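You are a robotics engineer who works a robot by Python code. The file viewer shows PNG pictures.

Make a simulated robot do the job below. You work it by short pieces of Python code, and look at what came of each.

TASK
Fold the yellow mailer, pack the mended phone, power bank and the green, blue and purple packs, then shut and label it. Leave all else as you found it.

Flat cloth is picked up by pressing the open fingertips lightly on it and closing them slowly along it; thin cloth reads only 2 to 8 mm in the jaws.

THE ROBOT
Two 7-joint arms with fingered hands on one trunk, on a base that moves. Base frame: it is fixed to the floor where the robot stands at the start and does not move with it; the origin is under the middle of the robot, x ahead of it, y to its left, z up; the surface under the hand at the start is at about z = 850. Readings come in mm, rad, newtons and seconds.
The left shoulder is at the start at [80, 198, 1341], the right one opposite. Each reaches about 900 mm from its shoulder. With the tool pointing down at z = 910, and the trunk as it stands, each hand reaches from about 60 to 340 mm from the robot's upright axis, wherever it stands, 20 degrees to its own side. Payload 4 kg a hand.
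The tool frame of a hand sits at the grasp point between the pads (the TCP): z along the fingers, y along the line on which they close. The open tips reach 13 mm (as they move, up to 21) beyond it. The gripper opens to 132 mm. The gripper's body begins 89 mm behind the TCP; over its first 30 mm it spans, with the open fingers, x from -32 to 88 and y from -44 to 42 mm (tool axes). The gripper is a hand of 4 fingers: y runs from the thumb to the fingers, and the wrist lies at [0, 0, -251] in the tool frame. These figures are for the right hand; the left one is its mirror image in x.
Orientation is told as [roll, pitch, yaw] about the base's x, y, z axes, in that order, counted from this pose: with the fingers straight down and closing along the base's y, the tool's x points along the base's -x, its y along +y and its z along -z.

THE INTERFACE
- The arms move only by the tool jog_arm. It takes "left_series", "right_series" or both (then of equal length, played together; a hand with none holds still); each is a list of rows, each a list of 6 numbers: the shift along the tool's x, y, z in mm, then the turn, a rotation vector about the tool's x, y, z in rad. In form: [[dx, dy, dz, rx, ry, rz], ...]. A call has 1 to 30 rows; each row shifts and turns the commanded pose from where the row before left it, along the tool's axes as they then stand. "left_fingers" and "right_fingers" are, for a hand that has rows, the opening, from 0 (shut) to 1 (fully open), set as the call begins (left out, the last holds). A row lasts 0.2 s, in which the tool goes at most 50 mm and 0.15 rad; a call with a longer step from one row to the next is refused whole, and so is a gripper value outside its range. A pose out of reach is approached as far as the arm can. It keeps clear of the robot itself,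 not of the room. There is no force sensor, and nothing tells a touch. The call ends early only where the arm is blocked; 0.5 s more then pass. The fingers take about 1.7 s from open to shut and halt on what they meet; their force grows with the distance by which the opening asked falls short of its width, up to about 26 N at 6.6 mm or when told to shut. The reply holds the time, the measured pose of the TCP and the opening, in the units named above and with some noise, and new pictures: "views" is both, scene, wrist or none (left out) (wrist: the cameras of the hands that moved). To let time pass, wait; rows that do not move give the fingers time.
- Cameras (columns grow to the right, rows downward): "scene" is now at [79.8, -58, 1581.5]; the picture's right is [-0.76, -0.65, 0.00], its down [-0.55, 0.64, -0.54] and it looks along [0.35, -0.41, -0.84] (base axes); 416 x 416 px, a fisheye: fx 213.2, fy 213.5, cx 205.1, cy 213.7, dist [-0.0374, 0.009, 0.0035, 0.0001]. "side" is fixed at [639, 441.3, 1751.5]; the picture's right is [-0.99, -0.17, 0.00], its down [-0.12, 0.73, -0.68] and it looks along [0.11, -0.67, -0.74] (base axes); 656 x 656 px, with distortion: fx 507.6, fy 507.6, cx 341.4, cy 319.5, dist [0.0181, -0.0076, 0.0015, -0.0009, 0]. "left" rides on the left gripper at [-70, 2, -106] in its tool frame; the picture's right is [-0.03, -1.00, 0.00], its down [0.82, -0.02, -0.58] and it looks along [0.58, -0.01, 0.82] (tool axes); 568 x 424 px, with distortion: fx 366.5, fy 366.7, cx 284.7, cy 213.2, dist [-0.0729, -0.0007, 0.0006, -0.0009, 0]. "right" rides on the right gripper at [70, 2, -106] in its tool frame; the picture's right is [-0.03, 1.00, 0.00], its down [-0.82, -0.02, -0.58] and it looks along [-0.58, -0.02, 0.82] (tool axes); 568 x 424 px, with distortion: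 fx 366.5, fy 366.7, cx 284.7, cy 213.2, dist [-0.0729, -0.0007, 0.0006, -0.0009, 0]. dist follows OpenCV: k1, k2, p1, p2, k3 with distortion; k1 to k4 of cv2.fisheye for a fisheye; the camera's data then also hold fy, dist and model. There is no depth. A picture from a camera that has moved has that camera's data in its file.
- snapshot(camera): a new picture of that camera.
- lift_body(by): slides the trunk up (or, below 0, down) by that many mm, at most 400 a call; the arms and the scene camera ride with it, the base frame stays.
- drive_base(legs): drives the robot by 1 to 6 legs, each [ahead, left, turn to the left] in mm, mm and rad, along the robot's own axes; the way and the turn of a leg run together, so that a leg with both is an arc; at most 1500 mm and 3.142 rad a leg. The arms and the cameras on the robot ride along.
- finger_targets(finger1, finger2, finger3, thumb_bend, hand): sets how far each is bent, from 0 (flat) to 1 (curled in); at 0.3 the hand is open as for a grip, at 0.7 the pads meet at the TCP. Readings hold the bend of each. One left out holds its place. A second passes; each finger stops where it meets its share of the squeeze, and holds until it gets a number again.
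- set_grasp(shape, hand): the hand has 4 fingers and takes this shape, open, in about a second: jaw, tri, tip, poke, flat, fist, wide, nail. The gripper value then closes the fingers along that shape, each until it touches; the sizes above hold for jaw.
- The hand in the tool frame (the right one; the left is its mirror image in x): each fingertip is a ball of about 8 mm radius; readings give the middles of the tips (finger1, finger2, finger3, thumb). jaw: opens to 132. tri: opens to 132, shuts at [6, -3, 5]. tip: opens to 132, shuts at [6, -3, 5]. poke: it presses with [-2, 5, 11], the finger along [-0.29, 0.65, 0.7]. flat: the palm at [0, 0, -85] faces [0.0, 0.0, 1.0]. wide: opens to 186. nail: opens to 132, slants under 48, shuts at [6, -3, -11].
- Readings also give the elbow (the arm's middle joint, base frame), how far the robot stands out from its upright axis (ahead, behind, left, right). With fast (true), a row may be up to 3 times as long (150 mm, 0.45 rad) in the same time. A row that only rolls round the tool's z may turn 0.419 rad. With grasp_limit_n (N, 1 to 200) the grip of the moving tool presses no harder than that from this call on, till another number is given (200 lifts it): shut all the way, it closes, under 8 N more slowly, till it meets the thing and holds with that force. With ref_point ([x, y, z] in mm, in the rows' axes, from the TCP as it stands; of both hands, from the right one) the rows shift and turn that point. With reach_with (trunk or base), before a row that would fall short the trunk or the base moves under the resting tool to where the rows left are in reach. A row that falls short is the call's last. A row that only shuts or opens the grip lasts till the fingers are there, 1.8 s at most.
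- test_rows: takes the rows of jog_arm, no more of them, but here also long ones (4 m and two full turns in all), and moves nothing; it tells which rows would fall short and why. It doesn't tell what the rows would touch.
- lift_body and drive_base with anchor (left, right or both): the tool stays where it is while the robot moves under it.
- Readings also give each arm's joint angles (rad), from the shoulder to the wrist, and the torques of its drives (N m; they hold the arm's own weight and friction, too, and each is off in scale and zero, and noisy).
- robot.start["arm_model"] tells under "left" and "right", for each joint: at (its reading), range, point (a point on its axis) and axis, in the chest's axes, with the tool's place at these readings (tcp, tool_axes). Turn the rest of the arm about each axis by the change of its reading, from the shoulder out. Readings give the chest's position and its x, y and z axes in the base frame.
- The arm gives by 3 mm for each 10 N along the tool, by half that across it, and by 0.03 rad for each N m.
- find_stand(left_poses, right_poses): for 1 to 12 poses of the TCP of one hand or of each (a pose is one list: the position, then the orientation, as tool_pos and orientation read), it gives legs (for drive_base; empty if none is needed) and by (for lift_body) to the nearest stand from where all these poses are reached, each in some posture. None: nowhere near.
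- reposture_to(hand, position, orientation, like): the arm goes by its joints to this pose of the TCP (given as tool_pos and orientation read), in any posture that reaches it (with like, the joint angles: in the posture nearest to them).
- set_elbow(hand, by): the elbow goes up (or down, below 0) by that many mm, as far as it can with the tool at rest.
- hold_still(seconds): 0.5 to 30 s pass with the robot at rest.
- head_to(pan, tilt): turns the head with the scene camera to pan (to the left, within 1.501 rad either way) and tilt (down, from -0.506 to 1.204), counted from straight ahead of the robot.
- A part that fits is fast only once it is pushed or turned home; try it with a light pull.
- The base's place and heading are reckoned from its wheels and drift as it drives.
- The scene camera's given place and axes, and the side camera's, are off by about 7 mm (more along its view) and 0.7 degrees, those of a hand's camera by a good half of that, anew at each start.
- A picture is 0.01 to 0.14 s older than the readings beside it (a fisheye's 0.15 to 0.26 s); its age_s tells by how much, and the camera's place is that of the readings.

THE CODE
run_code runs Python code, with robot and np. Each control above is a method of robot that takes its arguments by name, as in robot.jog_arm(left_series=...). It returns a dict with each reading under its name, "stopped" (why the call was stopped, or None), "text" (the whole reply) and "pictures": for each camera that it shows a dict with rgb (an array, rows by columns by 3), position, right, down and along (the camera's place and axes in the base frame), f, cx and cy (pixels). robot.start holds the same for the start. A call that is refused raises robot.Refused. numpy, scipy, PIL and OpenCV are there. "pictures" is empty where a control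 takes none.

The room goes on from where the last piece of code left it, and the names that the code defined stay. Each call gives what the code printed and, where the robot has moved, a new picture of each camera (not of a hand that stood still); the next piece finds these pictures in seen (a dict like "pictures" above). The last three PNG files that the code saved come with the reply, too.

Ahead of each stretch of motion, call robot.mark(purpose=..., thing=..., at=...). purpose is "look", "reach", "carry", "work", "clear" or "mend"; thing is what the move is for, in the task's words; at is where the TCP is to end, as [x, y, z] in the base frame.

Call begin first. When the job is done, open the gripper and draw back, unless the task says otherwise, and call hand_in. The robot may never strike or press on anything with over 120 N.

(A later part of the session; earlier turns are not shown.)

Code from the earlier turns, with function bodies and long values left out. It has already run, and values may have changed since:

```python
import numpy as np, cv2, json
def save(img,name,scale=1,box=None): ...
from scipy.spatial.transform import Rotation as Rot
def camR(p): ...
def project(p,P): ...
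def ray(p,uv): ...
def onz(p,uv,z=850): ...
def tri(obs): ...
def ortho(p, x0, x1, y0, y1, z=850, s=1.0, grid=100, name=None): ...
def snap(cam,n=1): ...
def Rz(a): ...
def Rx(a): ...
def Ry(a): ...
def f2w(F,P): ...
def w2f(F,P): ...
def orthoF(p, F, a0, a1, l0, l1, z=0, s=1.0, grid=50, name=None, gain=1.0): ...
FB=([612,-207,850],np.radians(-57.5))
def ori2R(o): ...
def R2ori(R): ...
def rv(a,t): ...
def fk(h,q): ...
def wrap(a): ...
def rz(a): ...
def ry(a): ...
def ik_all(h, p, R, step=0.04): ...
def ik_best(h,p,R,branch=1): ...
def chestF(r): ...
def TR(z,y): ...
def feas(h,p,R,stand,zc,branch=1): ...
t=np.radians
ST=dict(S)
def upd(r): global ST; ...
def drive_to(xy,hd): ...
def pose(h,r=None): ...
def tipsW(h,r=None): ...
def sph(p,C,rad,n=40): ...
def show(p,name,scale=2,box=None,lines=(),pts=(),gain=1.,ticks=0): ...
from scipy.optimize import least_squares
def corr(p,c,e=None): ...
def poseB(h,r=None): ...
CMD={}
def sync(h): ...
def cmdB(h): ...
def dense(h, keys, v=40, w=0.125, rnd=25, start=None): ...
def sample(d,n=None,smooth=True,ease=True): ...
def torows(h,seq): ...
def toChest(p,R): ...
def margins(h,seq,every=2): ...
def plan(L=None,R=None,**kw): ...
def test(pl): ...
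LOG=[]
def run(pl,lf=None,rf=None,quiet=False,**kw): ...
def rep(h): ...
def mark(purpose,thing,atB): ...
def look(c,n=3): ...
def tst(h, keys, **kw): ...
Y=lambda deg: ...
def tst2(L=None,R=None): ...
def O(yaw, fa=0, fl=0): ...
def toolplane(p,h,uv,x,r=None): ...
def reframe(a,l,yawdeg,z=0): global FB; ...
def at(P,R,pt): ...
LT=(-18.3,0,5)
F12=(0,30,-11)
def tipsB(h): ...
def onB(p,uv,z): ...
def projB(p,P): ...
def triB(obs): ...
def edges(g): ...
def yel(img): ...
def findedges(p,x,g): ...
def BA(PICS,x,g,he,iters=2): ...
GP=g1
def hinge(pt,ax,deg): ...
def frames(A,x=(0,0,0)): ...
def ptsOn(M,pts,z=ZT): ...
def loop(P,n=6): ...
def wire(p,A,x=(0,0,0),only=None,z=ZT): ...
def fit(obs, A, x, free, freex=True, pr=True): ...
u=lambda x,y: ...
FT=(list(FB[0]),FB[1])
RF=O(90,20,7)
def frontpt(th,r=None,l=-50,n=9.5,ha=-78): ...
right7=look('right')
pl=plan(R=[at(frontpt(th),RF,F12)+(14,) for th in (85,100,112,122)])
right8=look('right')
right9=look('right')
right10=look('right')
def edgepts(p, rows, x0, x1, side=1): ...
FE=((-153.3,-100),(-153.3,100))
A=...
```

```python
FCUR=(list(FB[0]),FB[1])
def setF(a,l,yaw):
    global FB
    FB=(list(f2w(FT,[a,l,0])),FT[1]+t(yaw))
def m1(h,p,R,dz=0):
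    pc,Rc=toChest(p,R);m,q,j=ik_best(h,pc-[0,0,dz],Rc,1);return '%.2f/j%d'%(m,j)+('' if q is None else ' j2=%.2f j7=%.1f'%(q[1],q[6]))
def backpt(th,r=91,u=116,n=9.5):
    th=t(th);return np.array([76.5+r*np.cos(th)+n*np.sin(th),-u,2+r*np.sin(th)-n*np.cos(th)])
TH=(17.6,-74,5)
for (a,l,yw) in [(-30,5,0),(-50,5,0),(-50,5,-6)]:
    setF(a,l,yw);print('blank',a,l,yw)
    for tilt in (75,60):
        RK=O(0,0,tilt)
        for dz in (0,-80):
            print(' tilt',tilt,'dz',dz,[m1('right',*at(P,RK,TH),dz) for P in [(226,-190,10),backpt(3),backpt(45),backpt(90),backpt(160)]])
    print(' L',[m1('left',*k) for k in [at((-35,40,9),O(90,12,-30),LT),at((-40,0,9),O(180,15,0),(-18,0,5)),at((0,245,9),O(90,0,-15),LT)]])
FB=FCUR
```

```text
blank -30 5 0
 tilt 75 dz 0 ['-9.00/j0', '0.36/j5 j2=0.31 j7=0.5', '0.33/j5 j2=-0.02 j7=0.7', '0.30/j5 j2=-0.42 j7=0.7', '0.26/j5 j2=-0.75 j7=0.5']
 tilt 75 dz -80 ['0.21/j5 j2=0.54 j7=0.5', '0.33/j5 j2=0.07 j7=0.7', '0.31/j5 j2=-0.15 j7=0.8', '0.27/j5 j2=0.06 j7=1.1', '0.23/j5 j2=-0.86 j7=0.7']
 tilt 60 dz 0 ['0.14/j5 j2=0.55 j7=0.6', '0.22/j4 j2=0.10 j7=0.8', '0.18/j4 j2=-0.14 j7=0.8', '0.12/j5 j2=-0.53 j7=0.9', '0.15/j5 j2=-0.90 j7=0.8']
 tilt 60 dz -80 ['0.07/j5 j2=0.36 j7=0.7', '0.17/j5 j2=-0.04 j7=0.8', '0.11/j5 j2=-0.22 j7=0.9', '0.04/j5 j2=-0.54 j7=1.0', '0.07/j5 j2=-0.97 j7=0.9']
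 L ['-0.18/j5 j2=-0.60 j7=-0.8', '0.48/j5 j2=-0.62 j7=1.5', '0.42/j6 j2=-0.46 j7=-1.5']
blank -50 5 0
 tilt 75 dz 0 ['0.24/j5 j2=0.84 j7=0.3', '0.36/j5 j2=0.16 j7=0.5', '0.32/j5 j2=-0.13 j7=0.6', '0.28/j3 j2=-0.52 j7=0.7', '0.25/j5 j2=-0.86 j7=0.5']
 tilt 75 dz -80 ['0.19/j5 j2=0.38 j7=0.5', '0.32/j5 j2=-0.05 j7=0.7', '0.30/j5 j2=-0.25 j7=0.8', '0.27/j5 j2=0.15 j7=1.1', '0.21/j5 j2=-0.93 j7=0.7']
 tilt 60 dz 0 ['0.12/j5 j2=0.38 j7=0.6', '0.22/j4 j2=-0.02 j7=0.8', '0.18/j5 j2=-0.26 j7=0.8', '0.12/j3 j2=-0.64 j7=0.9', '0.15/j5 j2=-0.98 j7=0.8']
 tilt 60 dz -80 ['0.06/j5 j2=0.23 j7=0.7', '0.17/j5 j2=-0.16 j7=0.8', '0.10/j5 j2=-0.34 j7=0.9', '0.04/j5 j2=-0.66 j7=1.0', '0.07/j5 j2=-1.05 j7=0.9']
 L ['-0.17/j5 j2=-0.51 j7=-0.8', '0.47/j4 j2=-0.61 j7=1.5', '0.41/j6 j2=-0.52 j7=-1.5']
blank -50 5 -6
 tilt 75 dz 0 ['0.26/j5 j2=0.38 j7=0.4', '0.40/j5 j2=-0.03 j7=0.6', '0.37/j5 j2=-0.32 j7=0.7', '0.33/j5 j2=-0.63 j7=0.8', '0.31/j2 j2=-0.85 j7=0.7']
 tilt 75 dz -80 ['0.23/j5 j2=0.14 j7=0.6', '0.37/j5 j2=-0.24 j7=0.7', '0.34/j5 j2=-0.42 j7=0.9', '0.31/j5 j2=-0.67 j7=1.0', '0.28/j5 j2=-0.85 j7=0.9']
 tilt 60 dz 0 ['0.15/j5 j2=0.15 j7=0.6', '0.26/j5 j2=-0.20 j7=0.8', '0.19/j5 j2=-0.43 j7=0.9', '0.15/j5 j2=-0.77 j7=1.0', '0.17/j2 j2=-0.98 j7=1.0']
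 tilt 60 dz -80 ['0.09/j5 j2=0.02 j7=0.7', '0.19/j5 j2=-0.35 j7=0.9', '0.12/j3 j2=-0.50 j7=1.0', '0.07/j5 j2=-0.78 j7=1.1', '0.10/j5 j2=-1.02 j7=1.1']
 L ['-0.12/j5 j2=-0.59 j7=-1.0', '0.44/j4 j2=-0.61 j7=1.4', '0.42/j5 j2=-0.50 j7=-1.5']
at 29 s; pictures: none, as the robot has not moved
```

```python
def m2(h,p,R,dz=0,br=1):
    pc,Rc=toChest(p,R);o=[x for x in ik_all(h,pc-[0,0,dz],Rc,0.03) if np.sign(x[1][5])==br and x[0]>0]
    if not o: return '--'
    ph=[x[1][1:4].sum() for x in o];b=max(o,key=lambda x:x[0])
    return '%.2f[j5 %.1f j6 %.1f j7 %.1f ph %.1f-%.1f]'%(b[0],b[1][4],b[1][5],b[1][6],min(ph),max(ph))
setF(-40,5,0)
for br in (1,-1):
  for nm,P,pt,yaw in [('R flap',(200,-150,10),TH,0),('R wing',(0,-283,10),(0,-30,-11),0),('R ears',(0,-130,45),(0,0,0),90)]:
    print(br,nm)
    for tilt in (0,15,30,45,60,75,89): print('   ',tilt,m2('right',*at(P,O(yaw,0,tilt),pt),0,br))
FB=FCUR
```

```text
1 R flap
    0 0.40[j5 2.5 j6 2.0 j7 1.3 ph 1.3-1.6]
    15 0.15[j5 2.7 j6 2.0 j7 1.2 ph 1.5-1.7]
    30 --
    45 0.01[j5 -2.8 j6 1.7 j7 0.9 ph 1.3-1.3]
    60 0.18[j5 -2.7 j6 1.8 j7 0.7 ph 1.2-1.5]
    75 0.30[j5 -2.6 j6 2.0 j7 0.5 ph 1.0-1.3]
    89 --
1 R wing
    0 0.55[j5 2.3 j6 2.3 j7 0.8 ph 1.4-1.9]
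    15 0.33[j5 2.5 j6 2.4 j7 0.6 ph 1.4-1.8]
    30 0.20[j5 2.7 j6 2.5 j7 0.4 ph 1.6-1.8]
    45 0.11[j5 2.8 j6 2.7 j7 0.1 ph 1.6-1.7]
    60 0.05[j5 2.8 j6 2.8 j7 -0.1 ph 1.4-1.5]
    75 0.00[j5 2.9 j6 2.8 j7 -0.4 ph 1.1-1.1]
    89 --
1 R ears
    0 0.55[j5 2.3 j6 2.3 j7 -0.3 ph 1.6-2.0]
    15 0.38[j5 2.5 j6 2.4 j7 -0.5 ph 1.6-2.0]
    30 --
    45 --
    60 0.09[j5 -2.8 j6 1.9 j7 -1.1 ph 1.1-1.4]
    75 0.17[j5 -2.7 j6 2.1 j7 -1.3 ph 1.0-1.4]
    89 0.20[j5 -2.7 j6 2.4 j7 -1.4 ph 0.8-1.2]
-1 R flap
    0 0.72[j5 0.6 j6 -1.9 j7 -0.5 ph 1.3-1.6]
    15 0.88[j5 0.9 j6 -2.0 j7 -0.6 ph 1.4-1.7]
    30 0.91[j5 1.2 j6 -1.9 j7 -0.8 ph 1.4-1.7]
    45 0.87[j5 1.4 j6 -2.0 j7 -0.9 ph 1.3-1.7]
    60 0.74[j5 1.7 j6 -2.0 j7 -1.1 ph 1.2-1.5]
    75 0.54[j5 2.0 j6 -2.1 j7 -1.2 ph 1.0-1.3]
    89 --
-1 R wing
    0 0.62[j5 0.8 j6 -2.2 j7 -0.7 ph 1.4-1.9]
    15 0.61[j5 1.1 j6 -2.3 j7 -0.8 ph 1.4-1.8]
    30 0.54[j5 1.4 j6 -2.3 j7 -1.0 ph 1.4-1.8]
    45 0.50[j5 1.6 j6 -2.3 j7 -1.1 ph 1.3-1.7]
    60 0.40[j5 1.8 j6 -2.5 j7 -1.2 ph 1.1-1.5]
    75 0.20[j5 2.1 j6 -2.7 j7 -1.2 ph 1.0-1.1]
    89 --
-1 R ears
    0 0.55[j5 0.8 j6 -2.3 j7 -1.8 ph 1.6-2.0]
    15 0.60[j5 1.1 j6 -2.3 j7 -1.9 ph 1.6-2.0]
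    30 0.67[j5 1.3 j6 -2.2 j7 -2.2 ph 1.5-1.9]
    45 0.67[j5 1.6 j6 -2.2 j7 -2.3 ph 1.3-1.7]
    60 0.53[j5 1.8 j6 -2.2 j7 -2.4 ph 1.2-1.6]
    75 0.43[j5 2.1 j6 -2.3 j7 -2.6 ph 1.1-1.4]
    89 0.36[j5 2.3 j6 -2.4 j7 -2.6 ph 0.9-1.2]
at 29 s; pictures: none, as the robot has not moved
```

```python
def fromF(F,p,R):
    return w2f(FB,f2w(F,p)),Rz(FB[1]).T@Rz(F[1])@R
FNEW=(list(f2w(FT,[-40,5,0])),FT[1]+t(-4))
pR,RR=cmdB('right');pL,RLc=cmdB('left')
pR2=pR+[-3,0,-2]
end=fromF(FNEW,pR2,RR)
Lw=fromF(FT,(10,190,170),O(130,0,-5))
print(tst2(L=[(pL+[0,0,30],RLc),((25,90,130),O(100,0,-12)),Lw],R=[(pR2,RR),(pR2,RR),(pR2,RR),end,(end[0]+[0,0,70],end[1]),fromF(FT,(-40,-200,150),O(50,10,5)),fromF(FT,(20,-330,170),O(20,0,0))]))
pl=plan(L=[(pL+[0,0,25],RLc,20),((25,90,130),O(100,0,-12)),Lw],R=[(pR2,RR)])
mark('mend','yellow mailer: pinch the front wall',pR2)
r=run(pl,rf=0,grasp_limit_n=8)
left11=look('left');right11=look('right')
```

```text
every row is in reach
left at [ 11.  184.1 169.6] err [-0.4  3.2 -0.4] rot [-0.     0.003 -0.   ] w 33.3 q [ 0.32 -0.72  1.49  1.26  1.94  2.86 -0.86] tips [[-18.5, 24.2, 5.1], [17.5, 23.8, 4.8], [18.2, -24.3, 5.1], [-17.9, -24.3, 5.3]] chest z 1389.2
right at [-98.6 -48.6  41.9] err [-0.4  0.7  0.5] rot [-0.002 -0.001  0.003] w 1.5 q [-0.7  -0.47  0.43  1.91  2.55  1.82 -0.18] tips [[18.0, 8.3, -10.9], [-17.8, 11.6, -12.4], [-18.3, -6.0, -11.9], [17.9, -7.6, -12.3]] chest z 1389.2
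at 32 s; pictures: scene, right, left, side
```

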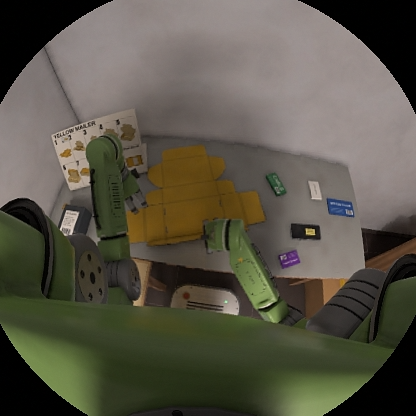

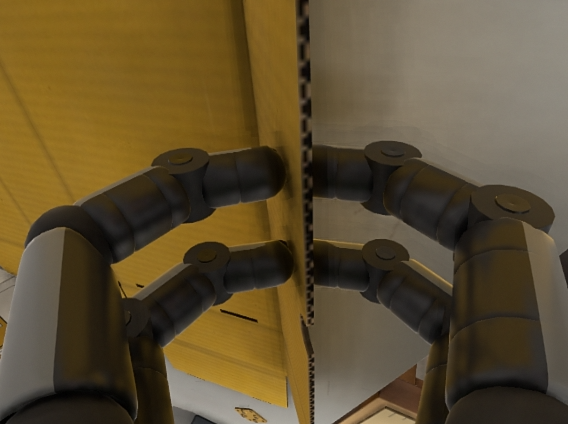

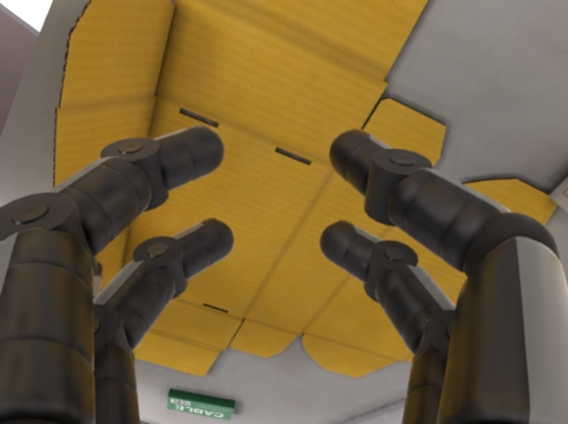

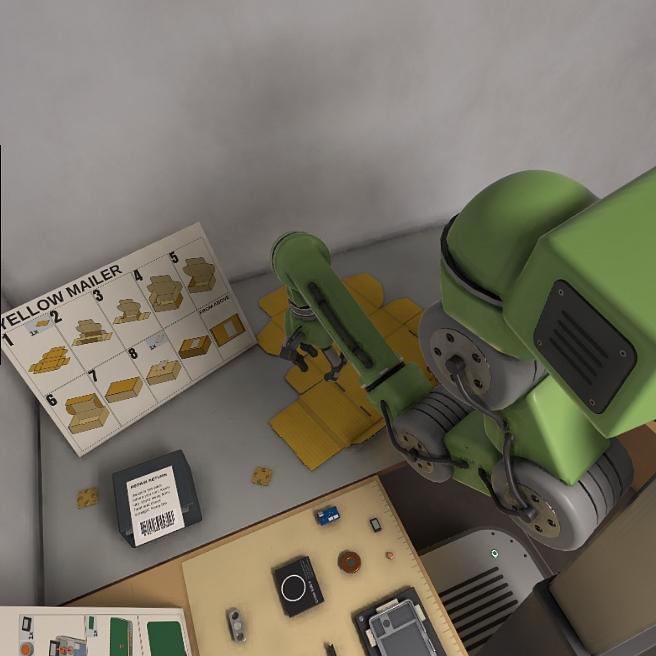

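```python
mark('mend','yellow mailer: set it square again',end[0])
r=run(plan(R=[end],v=12,w=0.04))
FB=FNEW
left12=look('left');right12=look('right');sd12=look('side');sc12=look('scene',6)
show(left12,'a.png',1.5,gain=1.2,lines=wire(left12,{'F':66}));
orthoF(sc12,FB,-180,420,-450,420,z=3,s=1.2,name='b.png',gain=1.5);
```

```text
right at [-201.8    6.3   41.2] err [-2.9 -0.3 -0.2] rot [-0.001 -0.001  0.004] w 1.5 q [-1.27 -0.56  0.42  1.99  2.16  2.02  0.59] tips [[18.0, 8.3, -10.9], [-17.5, 10.5, -10.7], [-17.8, -5.9, -11.6], [17.9, -7.6, -12.3]] chest z 1389.2
at 35 s; pictures: scene, right, side, a.png, b.png
```

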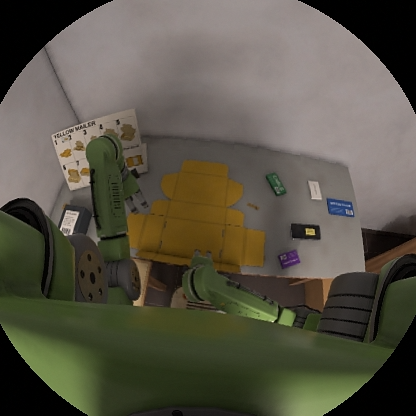

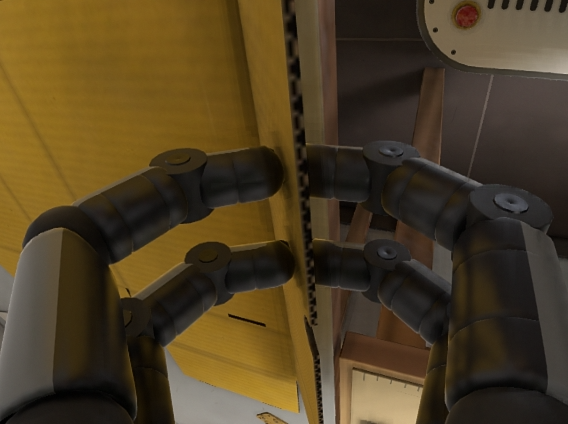

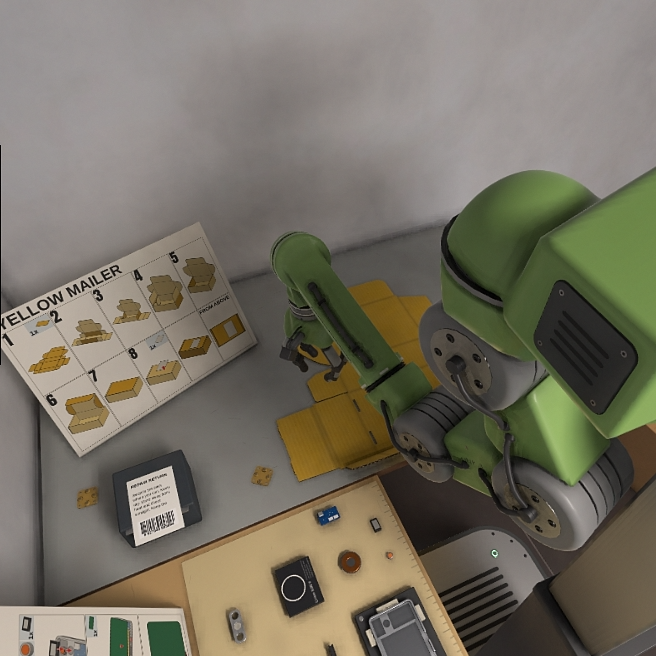

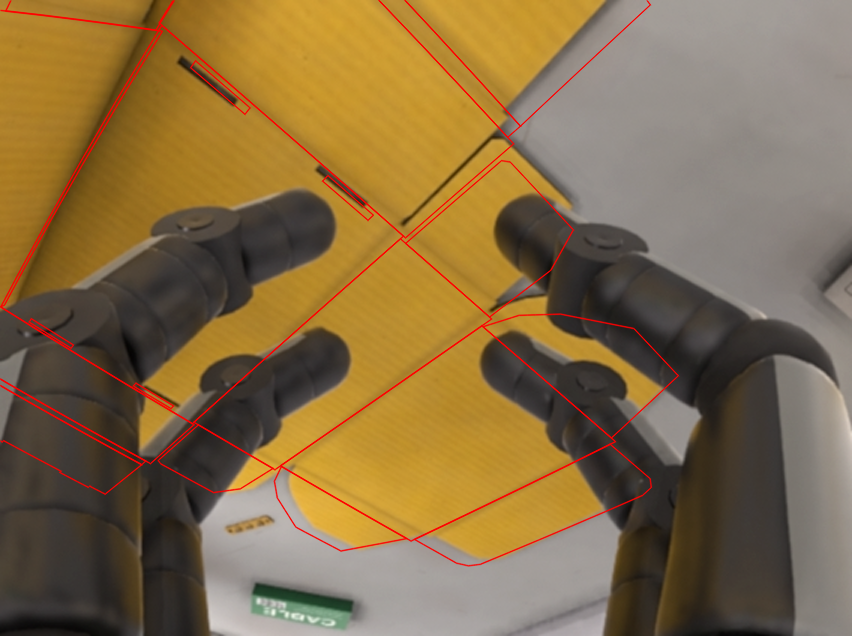

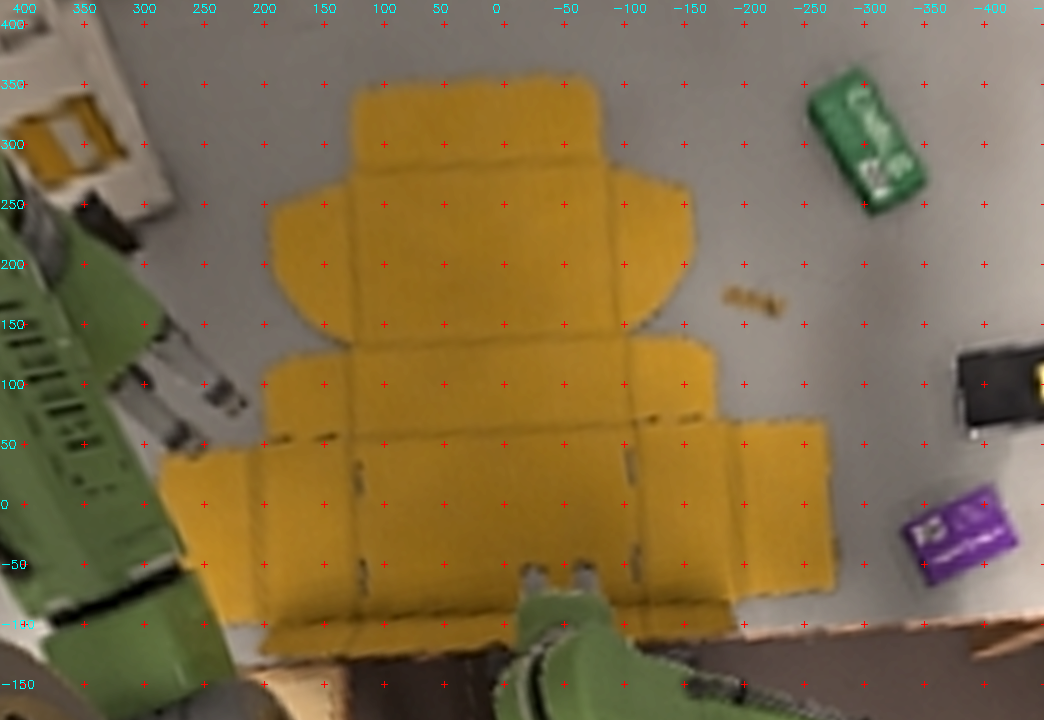

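```python
pR,RR=cmdB('right')
mark('clear','yellow mailer: front wall',pR+[-20,0,70])
r=run(plan(R=[(pR+[-3,0,6],RR,2.5),(pR+[-18,0,60],RR,25)]),rf=0.33,grasp_limit_n=200,quiet=True)
Rw=fromF(FT,(20,-330,175),O(20,0,0))
mark('reach','yellow mailer: lid flap',Rw[0])
r=run(plan(R=[fromF(FT,(-70,-170,150),O(55,10,5)),Rw]),rf=1)
right13=look('right');left13=look('left')
show(right13,'a.png',1.5,gain=1.2,lines=wire(right13,{'F':60},(-6,4,2.3)));
RK=O(0,0,75)
tg=at((225,-235,95),RK,TH);print(tg[0],m2('right',*tg,0,-1))
def bestq(h,p,R,br=-1):
    return ik_best(h,*toChest(p,R),branch=br)[1]
print(bestq('right',*tg))
```

```text
right at [  81.5 -330.9  174.5] err [-1.8 -1.  -0.5] rot [0.002 0.005 0.003] w 130.3 q [ 0.14 -0.67  1.46  1.27  1.83  2.88 -0.26] tips [[18.5, 73.8, 5.3], [-17.9, 74.5, 4.9], [-18.4, -74.0, 5.3], [17.9, -74.5, 5.6]] chest z 1389.2
[ 242.6        -220.67701979  167.77260637] 0.50[j5 2.1 j6 -2.4 j7 -0.9 ph 1.3-1.6]
[ 0.37640096  0.39638694  0.42670372  0.65690934  2.15268571 -2.36403871
 -0.86591659]
at 40 s; pictures: scene, right, side, a.png
```

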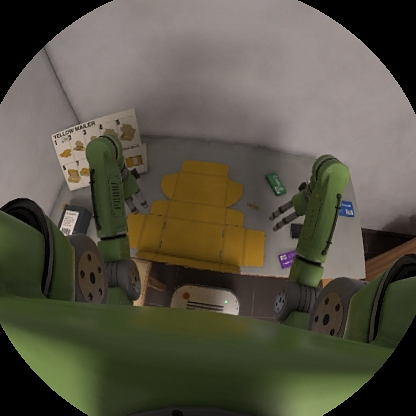

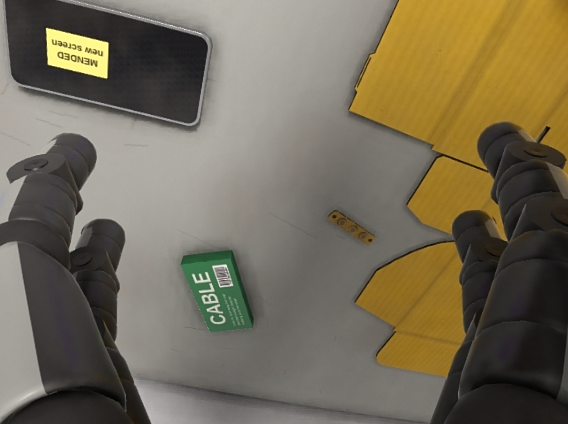

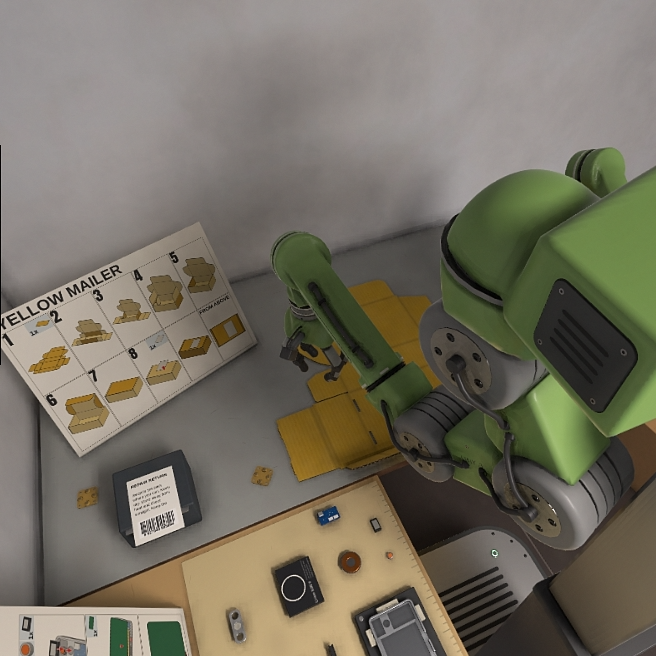

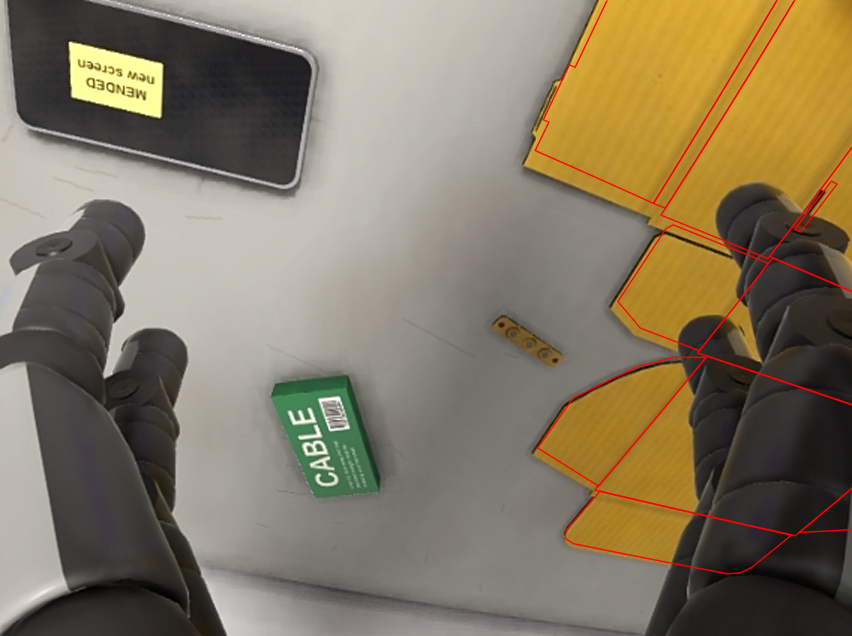

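```python
obs=[(right13,'IR',(70.6,-279.4),(350,110)),(right13,'eBR',(136.5,-189.7),(408.5,204)),(right13,'dR',(271,-176.4),(356.5,301)),(right13,'dR',(217,-176.4),(378,270)),(right13,'dR',(295,-109),(395,329)),(right13,'eBR',(84,-189.7),(437,157))]
A,X=fit(obs,{'F':60},(-6,4,2.3),[])
def repost(h,p,R,br=-1,like=None):
    q=like if like is not None else bestq(h,p,R,br)
    r=upd(robot.reposture_to(hand=h,position=[float(v) for v in f2w(FB,p)],orientation=[float(v) for v in R2ori(Rz(FB[1])@R)],like=[float(v) for v in q]))
    CMD[h]=(f2w(FB,p),Rz(FB[1])@R);rep(h);return r
mark('reach','yellow mailer: lid flap',tg[0])
try:
    r=repost('right',*tg);print(r['time'],r['right_elbow'])
except robot.Refused as e: print('refused',e)
```

```text
x [-1.   1.9  2.9] {} res [ 0.2 -1.7 -1.8  2.  -0.8  1.1  0.4 -0.7  1.5 -2.3  0.6  1.2]
STOPPED: stopped (left hand): the arm was blocked (arm near the robot's body); the commanded pose is now the measured one
right at [ 335.4 -352.5  241.4] err [  92.8 -131.8   73.6] rot [ 1.555  0.505 -1.89 ] w 130.3 q [-0.17 -0.33  0.92  1.02  1.32  0.91 -0.51] tips [[18.5, 73.8, 5.3], [-17.9, 74.5, 4.9], [-18.4, -74.0, 5.3], [17.9, -74.5, 5.6]] chest z 1384.7
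43.7 [247.9, -153.3, 1109.9]
at 44 s; pictures: scene, right, side
```

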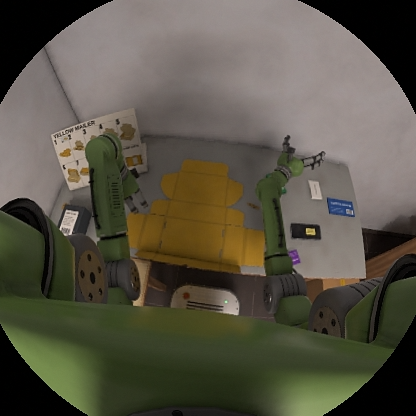

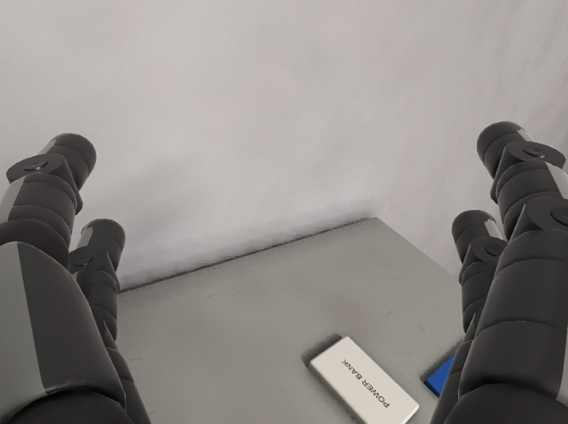

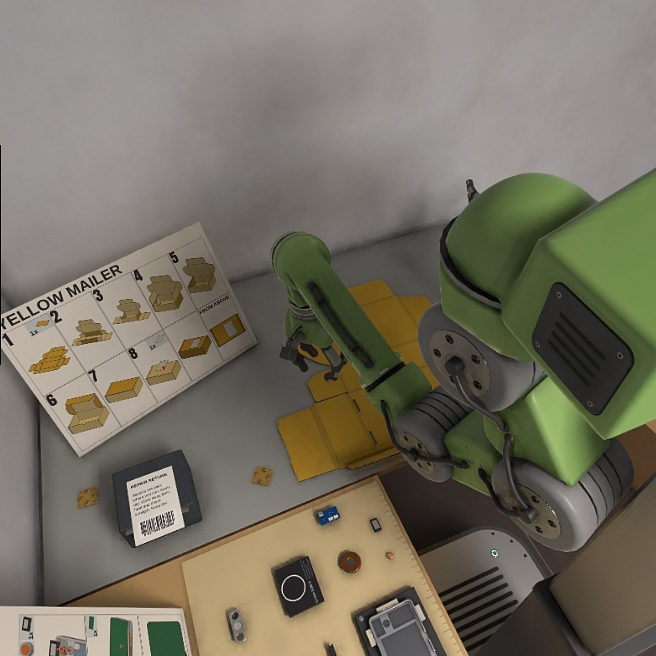

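```python
reframe(-2,2.5,2.7)
sync('left');sync('right');rep('left')
k=[((85,70,150),O(160,0,0))]
print(tst2(L=k))
mark('reach','yellow mailer: hold the base',k[0][0])
r=run(plan(L=k),lf=1)
left14=look('left')
tg=at((225,-235,95),RK,TH)
mark('reach','yellow mailer: lid flap',tg[0])
try:
    r=repost('right',*tg);print(r['time'],r['right_elbow'])
except robot.Refused as e: print('refused',e)
```

```text
left at [ 46.7 186.3 169.4] err [0. 0. 0.] rot [0. 0. 0.] w 33.3 q [ 0.32 -0.73  1.52  1.25  1.94  2.86 -0.86] tips [[-18.5, 24.2, 5.1], [17.5, 23.8, 4.8], [18.2, -24.3, 5.1], [-17.9, -24.3, 5.3]] chest z 1384.7
every row is in reach
left at [ 46.5 186.3 169.5] err [-38.5 116.3  19.5] rot [-0.086 -0.02  -0.501] w 77.1 q [ 0.32 -0.73  1.52  1.25  1.94  2.86 -0.86] tips [[-18.3, 46.6, 5.3], [18.8, 45.9, 5.8], [17.7, -45.9, 6.0], [-17.8, -46.9, 4.3]] chest z 1384.7
right at [ 242.9 -221.5  166.9] err [ 0.3 -0.8 -0.9] rot [-0.002  0.004 -0.003] w 130.3 q [ 0.34  0.47  0.41  0.56  2.13 -2.35 -0.92] tips [[18.5, 73.8, 5.3], [-17.9, 74.5, 4.9], [-18.4, -74.0, 5.3], [17.9, -74.5, 5.6]] chest z 1388.2
49.3 [247.1, -320.8, 1158.2]
at 49 s; pictures: scene, right, left, side
```

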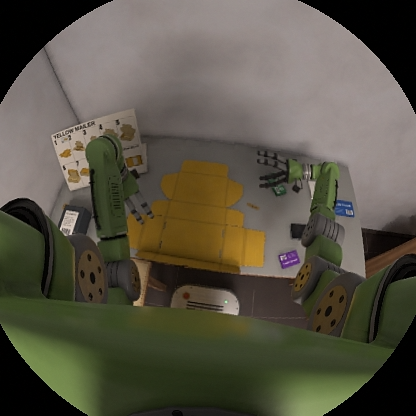

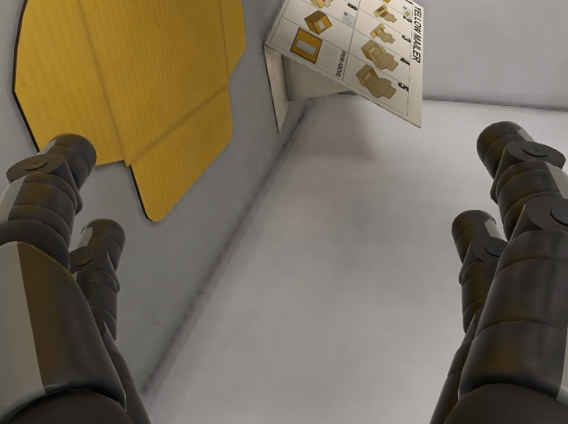

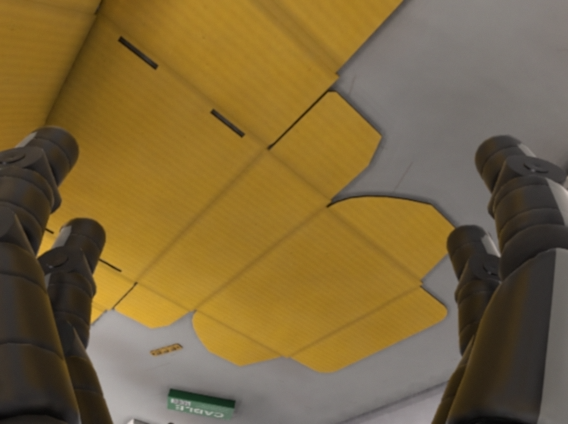

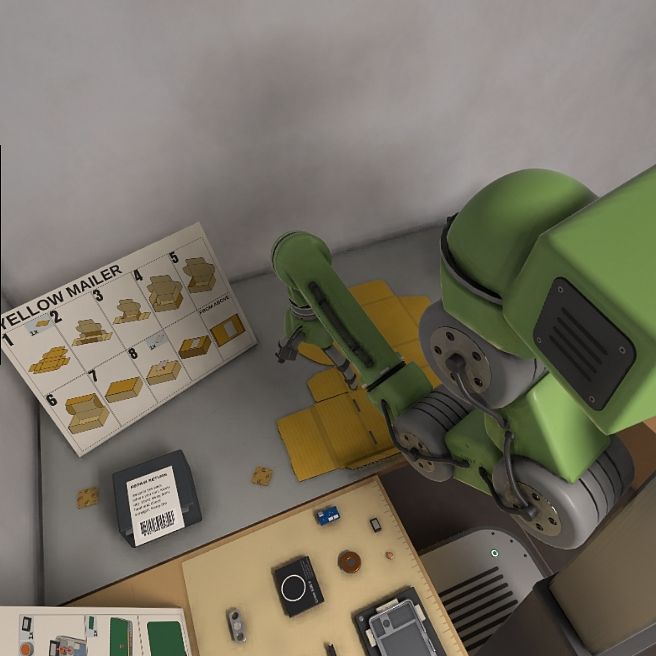

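```python
print(LOG[-1]['text'][:500])
sync('left');rep('left')
for k in [[((85,70,150),O(160,0,0))],[((60,180,140),None),((85,70,140),O(160,0,0))]]:
    pl=plan(L=k);test(pl)
```

```text
time: 44.4
left_tool_pos: [768.2, -119.3, 1019.5]
left_orientation: [0.059, 0.064, 1.254]
left_gripper_width: 77.1
left_shape: jaw
left_bend: [0.47, 0.47, 0.47, 0.47]
left_fingertips: [[-18.3, 46.6, 5.3], [18.8, 45.9, 5.8], [17.7, -45.9, 6.0], [-17.8, -46.9, 4.3]]
left_joint angles: [0.323, -0.733, 1.515, 1.253, 1.937, 2.864, -0.862]
left_joint torques: [-1.64, 3.77, 13.58, 6.48, 0.22, 0.13, -0.08]
left_elbow: [567.5, 81.6, 1168.2]
left hand out of reach, approached as far as the arm can: row 1 
left at [ 48.4 184.3 169.8] err [0. 0. 0.] rot [0. 0. 0.] w 130.9 q [ 0.32 -0.73  1.5   1.27  1.94  2.86 -0.86] tips [[-18.1, 74.1, 6.0], [18.0, 74.0, 5.0], [18.2, -74.0, 4.6], [-18.1, -73.6, 5.4]] chest z 1388.2
left 6 0.13/j3(-0.5) 0.20/j3(-0.0) 0.20/j6(0.2)
every row is in reach
left fingertips at the last pose, as now bent (base frame): [[612.0, -206.0, 996.0], [618.0, -242.0, 996.0], [764.0, -215.0, 996.0], [758.0, -180.0, 996.0]]
left 7 0.13/j6(-0.7) 0.24/j3(-0.4) 0.24/j3(0.0) 0.25/j3(0.3)
every row is in reach
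left fingertips at the last pose, as now bent (base frame): [[612.0, -206.0, 986.0], [618.0, -242.0, 986.0], [764.0, -215.0, 986.0], [757.0, -179.0, 986.0]]
at 49 s; pictures: scene, side
```

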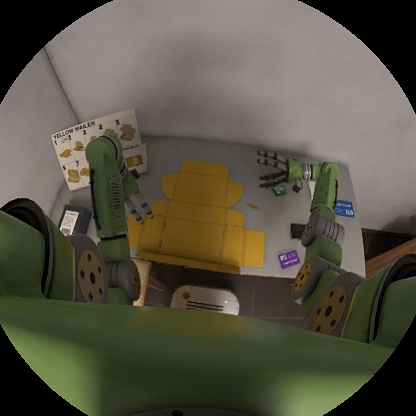

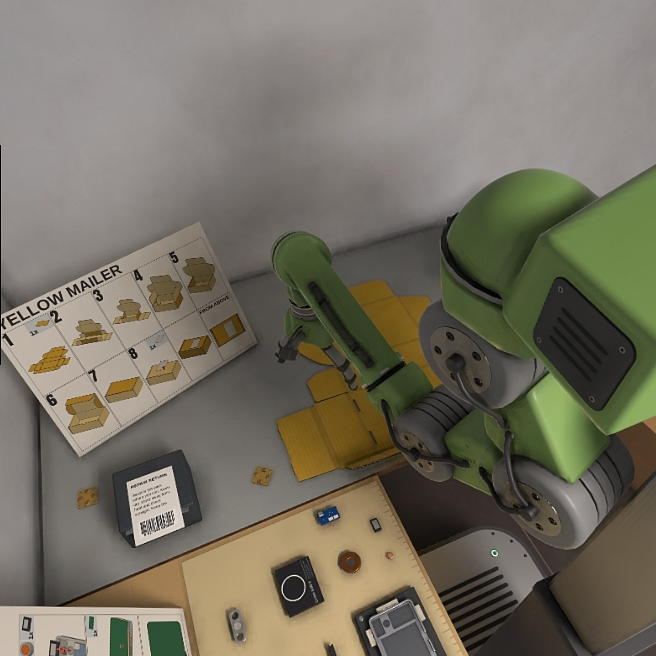

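```python
def run(pl,lf=None,rf=None,quiet=False,check=True,**kw):
    n=len(next(iter(pl.values())))
    for i in range(0,n,30):
        a={h+'_series':torows(h,pl[h][i:i+30]) for h in pl}
        if check:
            tx=robot.test_rows(**a)['text']
            if 'fall short' in tx: raise RuntimeError('test: '+tx[:500])
        if i==0 and lf is not None: a['left_fingers']=float(lf)
        if i==0 and rf is not None: a['right_fingers']=float(rf)
        r=upd(robot.jog_arm(**a,**kw));LOG.append({k:v for k,v in r.items() if k!='pictures'})
        for h in pl:
            q,Q=pl[h][i:i+30][-1];CMD[h]=(f2w(FB,q),Rz(FB[1])@Q)
        bad=[x for x in r['text'].split('\n') if 'out of reach' in x or 'short' in x]
        if r['stopped'] or bad:
            for h in pl: rep(h);sync(h)
            raise RuntimeError(str(r['stopped'])+str(bad))
    if not quiet:
        for h in pl: rep(h)
    return r
def rep(h):
    p,R=poseB(h);c,C=cmdB(h)
    print(h,'at',p.round(1),'err',(p-c).round(1),'rot',(Rot.from_matrix(R@C.T).as_rotvec()).round(3),'w',ST[h+'_gripper_width'],'q',np.round(ST[h+'_joint angles'],2),'chest',ST['chest position'][2])
mark('reach','yellow mailer: hold the base',(20,20,130))
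r=run(plan(L=[((62,170,145),None),((85,70,145),O(160,0,0))]))
left15=look('left')
tgL=((40,20,135),O(180,10,0));print(m2('left',*tgL,0,-1))
try:
    r=repost('left',*tgL);print(r['time'],r['left_elbow'])
except robot.Refused as e: print('refused',e)
```

```text
left at [ 86.   69.7 146.1] err [ 1.  -0.3  1.1] rot [0.004 0.001 0.001] w 130.9 q [-0.11 -0.62  1.4   1.2   2.05  2.62  0.24] chest 1387.9
0.42[j5 0.9 j6 -2.4 j7 -0.3 ph 1.8-2.2]
left at [ 39.7  19.6 135.6] err [-0.3 -0.4  0.6] rot [ 0.002  0.004 -0.001] w 131.0 q [-0.33 -0.74  1.11  1.71  0.91 -2.48 -0.3 ] chest 1382.8
58.0 [541.9, 119.8, 1117.0]
at 58 s; pictures: scene, left, side
```

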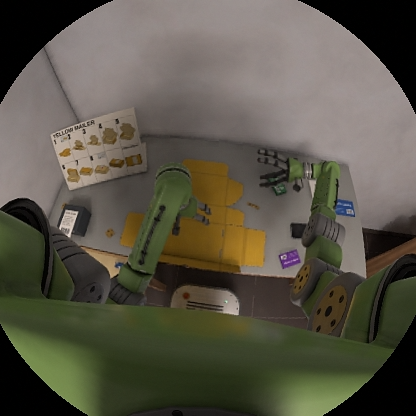

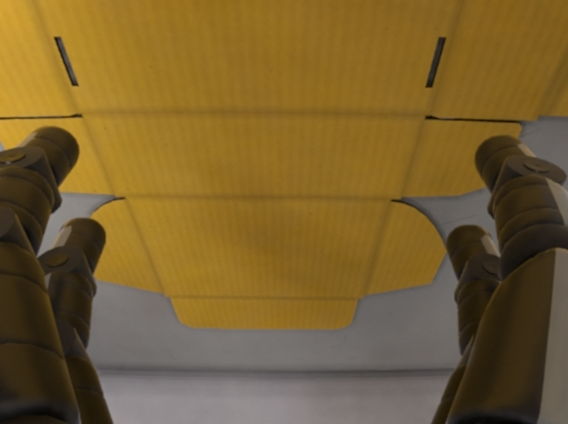

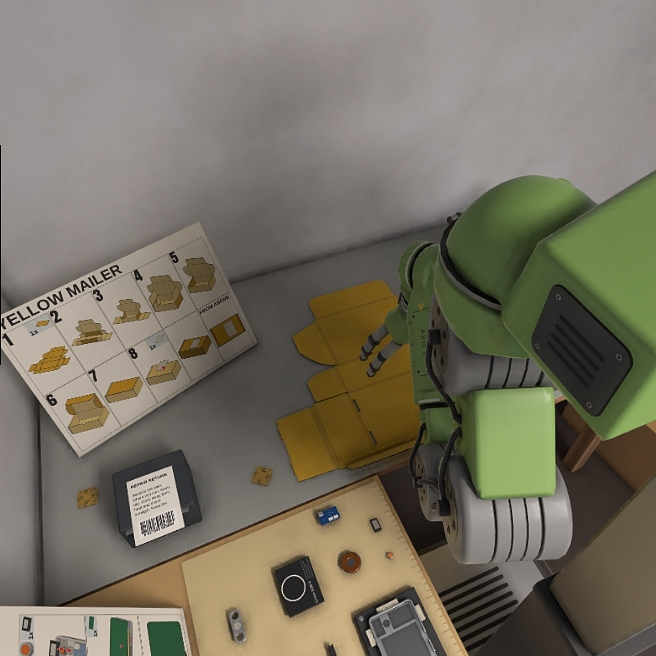

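```python
def regflat(p,x=(0,0,0),skip=(),z=3.1,pr=True):
    x=np.array([x[0],x[1],z,t(x[2])]);E=edges(GP)
    for it in range(3):
        ob=[b for b in findedges(p,x,GP) if E[b[0]][0][0]>-80 and not any(s(E[b[0]][0]) for s in skip)]
        I=[b[0] for b in ob];A=np.array([E[i][0] for i in I],float);B=np.array([E[i][1] for i in I],float);F=np.array([b[1] for b in ob])[:,None];U=np.array([b[2] for b in ob])
        d=(B-A)/np.linalg.norm(B-A,axis=1,keepdims=True);Q=A+(B-A)*F
        def res(v):
            f=lambda Q:projB(p,np.c_[Q@rz(v[3])[:2,:2].T+v[:2],np.full(len(Q),v[2])])
            u0=f(Q);u1=f(Q+d);tt=(u1-u0)/np.linalg.norm(u1-u0,axis=1,keepdims=True)
            return np.r_[(U-u0)[:,0]*tt[:,1]-(U-u0)[:,1]*tt[:,0],(v[2]-z)/2]
        s=least_squares(res,x,x_scale=[1,1,1,.003],loss='cauchy');x=s.x
    if pr: print('reg',x[:3].round(1),np.degrees(x[3]).round(2),len(ob),np.median(np.abs(s.fun)).round(2))
    return x
left16=look('left');right16=look('right')
for p in (left13,left15,left16,right13,right16): regflat(p)
RH=O(180,15,0);LH=(-18,0,5)
print(tst2(L=[at((-38,15,40),RH,LH),at((-38,15,7),RH,LH)],R=[at((226,-195,12),RK,TH),at((226,-195,12),RK,TH),at((226,-150,55),RK,TH),at((200,-165,10),RK,TH)]+[at(backpt(th),RK,TH) for th in (3,30,60,90,125)]))
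```

```text
reg [ 1.4 -1.6  2. ] 0.4 34 0.11
reg [ 0.9 -0.9  4.5] 0.6 36 0.15
reg [ 1.9 -0.8  3.2] 0.41 38 0.36
reg [ 1.3 -1.6  1.8] 0.44 32 0.16
reg [ 1.5 -3.4  3.7] 0.72 30 0.13
every row is in reach
at 58 s; pictures: scene, side
```

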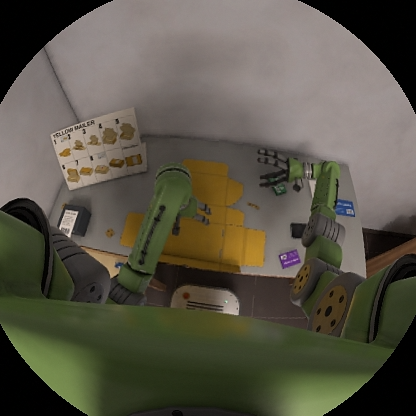

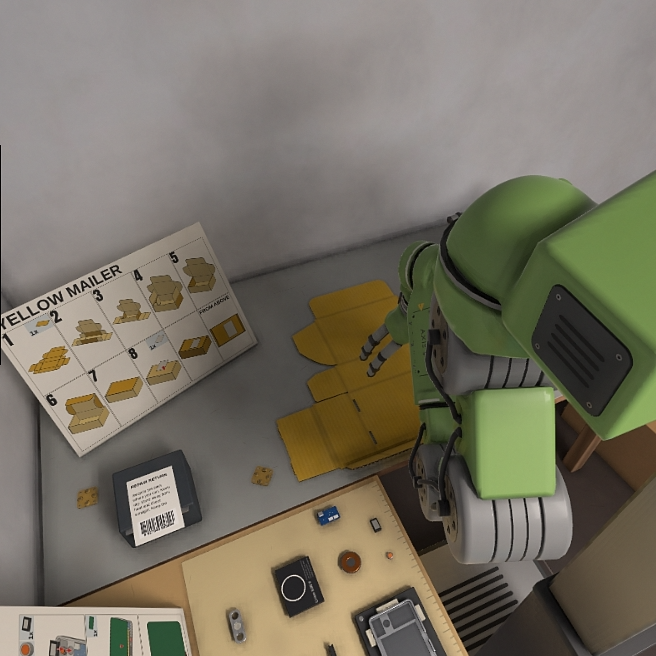

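```python
reframe(1.4,-1.3,0.5)
print('DIP open',toolplane(right16,'right',[(38,164),(533,151)],28).round(1),toolplane(right16,'right',[(84,258),(491,248)],-8).round(1))
mark('reach','yellow mailer: lid flap',at((226,-198,22),RK,TH)[0])
r=upd(robot.finger_targets(hand='right',finger1=0.05,finger2=0.05));print(r['right_fingertips'],r['right_bend'])
pl=plan(L=[at((-25,15,60),RH,LH),at((-38,15,18),RH,LH)+(18,),at((-38,15,7),RH,LH)+(4,)],R=[at((226,-208,45),RK,TH),at((226,-198,20),RK,TH)+(10,)])
r=run(pl);print(tipsB('left').round(1),tipsB('right').round(1),r['left_joint torques'],r['right_joint torques'])
right17=look('right');left17=look('left');regflat(right17);
```

```text
DIP open [[ 28.  -67.9 -21.1]
 [ 28.   69.4 -20. ]] [[ -8.  -67.4 -20. ]
 [ -8.   68.6 -19. ]]
[[17.3, 99.6, -8.7], [-18.2, 97.7, -7.8], [-18.4, -74.0, 5.3], [17.9, -74.5, 5.6]] [0.05, 0.04, 0.3, 0.18]
left at [-21.6  16.   19.9] err [0.3 1.  3.4] rot [-0.003 -0.    -0.006] w 130.9 q [-0.49 -0.81  0.65  1.89  0.44 -1.8  -0.52] chest 1388.8
right at [ 243.3 -183.3   92.2] err [-0.3  0.4 -0.6] rot [ 0.002  0.002 -0.002] w 158.5 q [ 0.26  0.8   0.03  0.25  1.91 -2.06 -1.42] chest 1388.8
[[-38.  -58.1   9.6]
 [ -3.4 -58.1  19.9]
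 [ -2.4  89.9  20. ]
 [-37.4  90.9  10.2]] [[ 226.3 -166.1  190.7]
 [ 261.9 -167.4  192.2]
 [ 261.6 -197.2   19.3]
 [ 225.3 -197.    18.8]] [-1.31, -0.63, 5.57, 4.25, 0.48, 0.15, -0.13] [0.77, 18.46, 9.51, 3.4, 1.02, 0.16, 0.08]
reg [-2.4 -1.2  3. ] 0.14 32 0.18
at 61 s; pictures: scene, right, left, side
```

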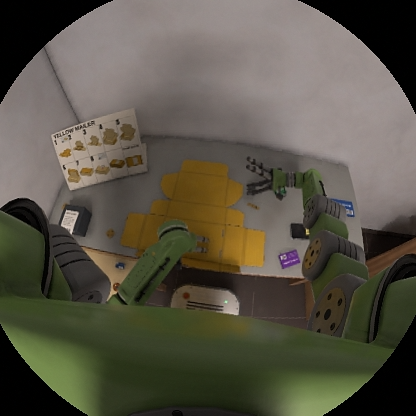

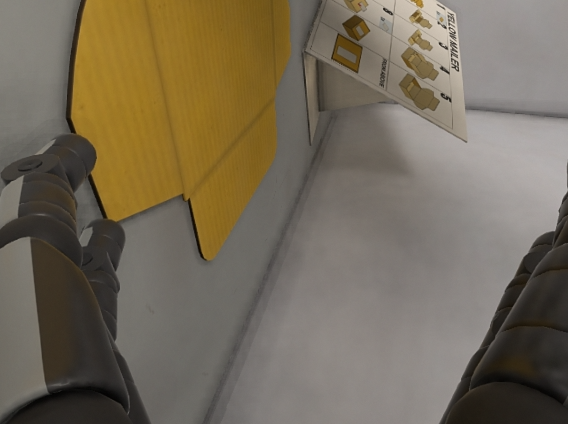

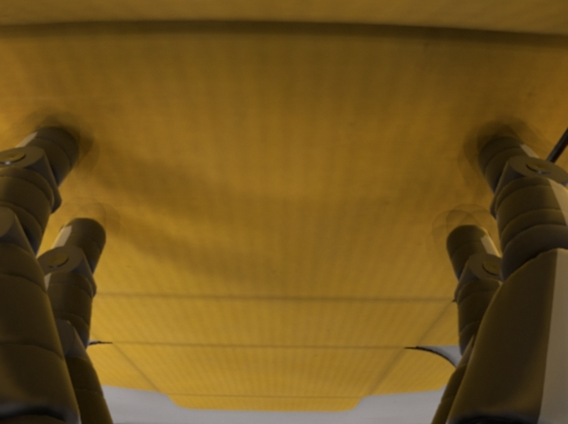

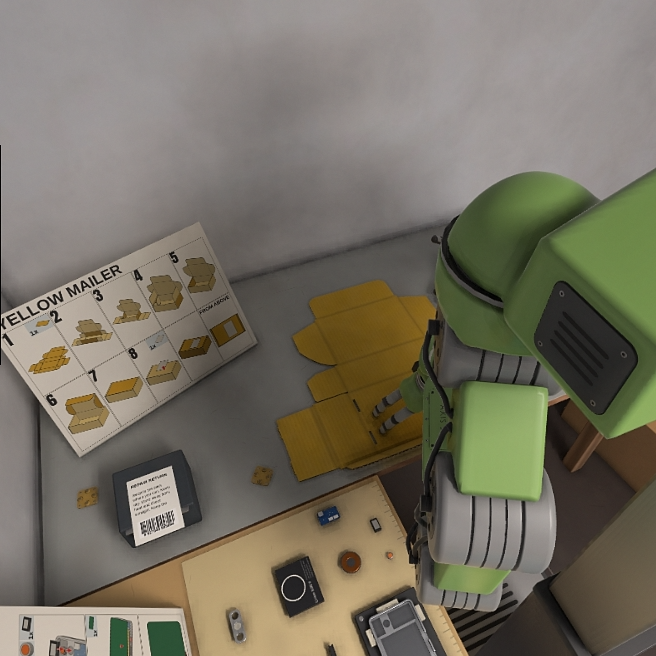

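```python
for yw,tl in [(0,80),(0,84),(0,87),(-8,84),(-8,87),(-15,87)]:
    R_=rz(t(yw))@O(0,0,tl)
    print(yw,tl,tst2(R=[at((226,-190,8),R_,TH)])[:120],m2('right',*at((226,-190,8),R_,TH),0,-1))
R88=O(0,0,88)
print(tst2(R=[at((200,-165,10),O(0,0,80),TH),at(backpt(3),O(0,0,80),TH)]+[at(backpt(th),R88,TH) for th in (30,60,90,110,125)]+[at(backpt(th),O(0,0,80),TH) for th in (140,160)]))
show(right17,'a.png',5,(0,90,200,290),gain=1.6,lines=wire(right17,{'F':60},(-2.4,-1.2,0.14),only=['dR','Lid','T']));
```

```text
0 80 right hand would fall short: row 1 (row 1: the arm is stretched; short by 9.0 mm and 0.07 rad; the last pose is in reach --
0 84 right hand would fall short: row 1 (row 1: the arm is stretched; short by 10.0 mm and 0.14 rad; the last pose is in reac --
0 87 right hand would fall short: row 1 (row 1: the arm is stretched; short by 12.0 mm and 0.192 rad; the last pose is in rea --
-8 84 right hand would fall short: row 1 (row 1: the arm is stretched; short by 6.0 mm and 0.087 rad; the last pose is in reac --
-8 87 right hand would fall short: row 1 (row 1: the arm is stretched; short by 11.0 mm and 0.192 rad; the last pose is in rea --
-15 87 every row is in reach 0.41[j5 2.1 j6 -2.0 j7 -1.5 ph 0.9-1.1]
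every row is in reach
at 61 s; pictures: scene, side, a.png
```

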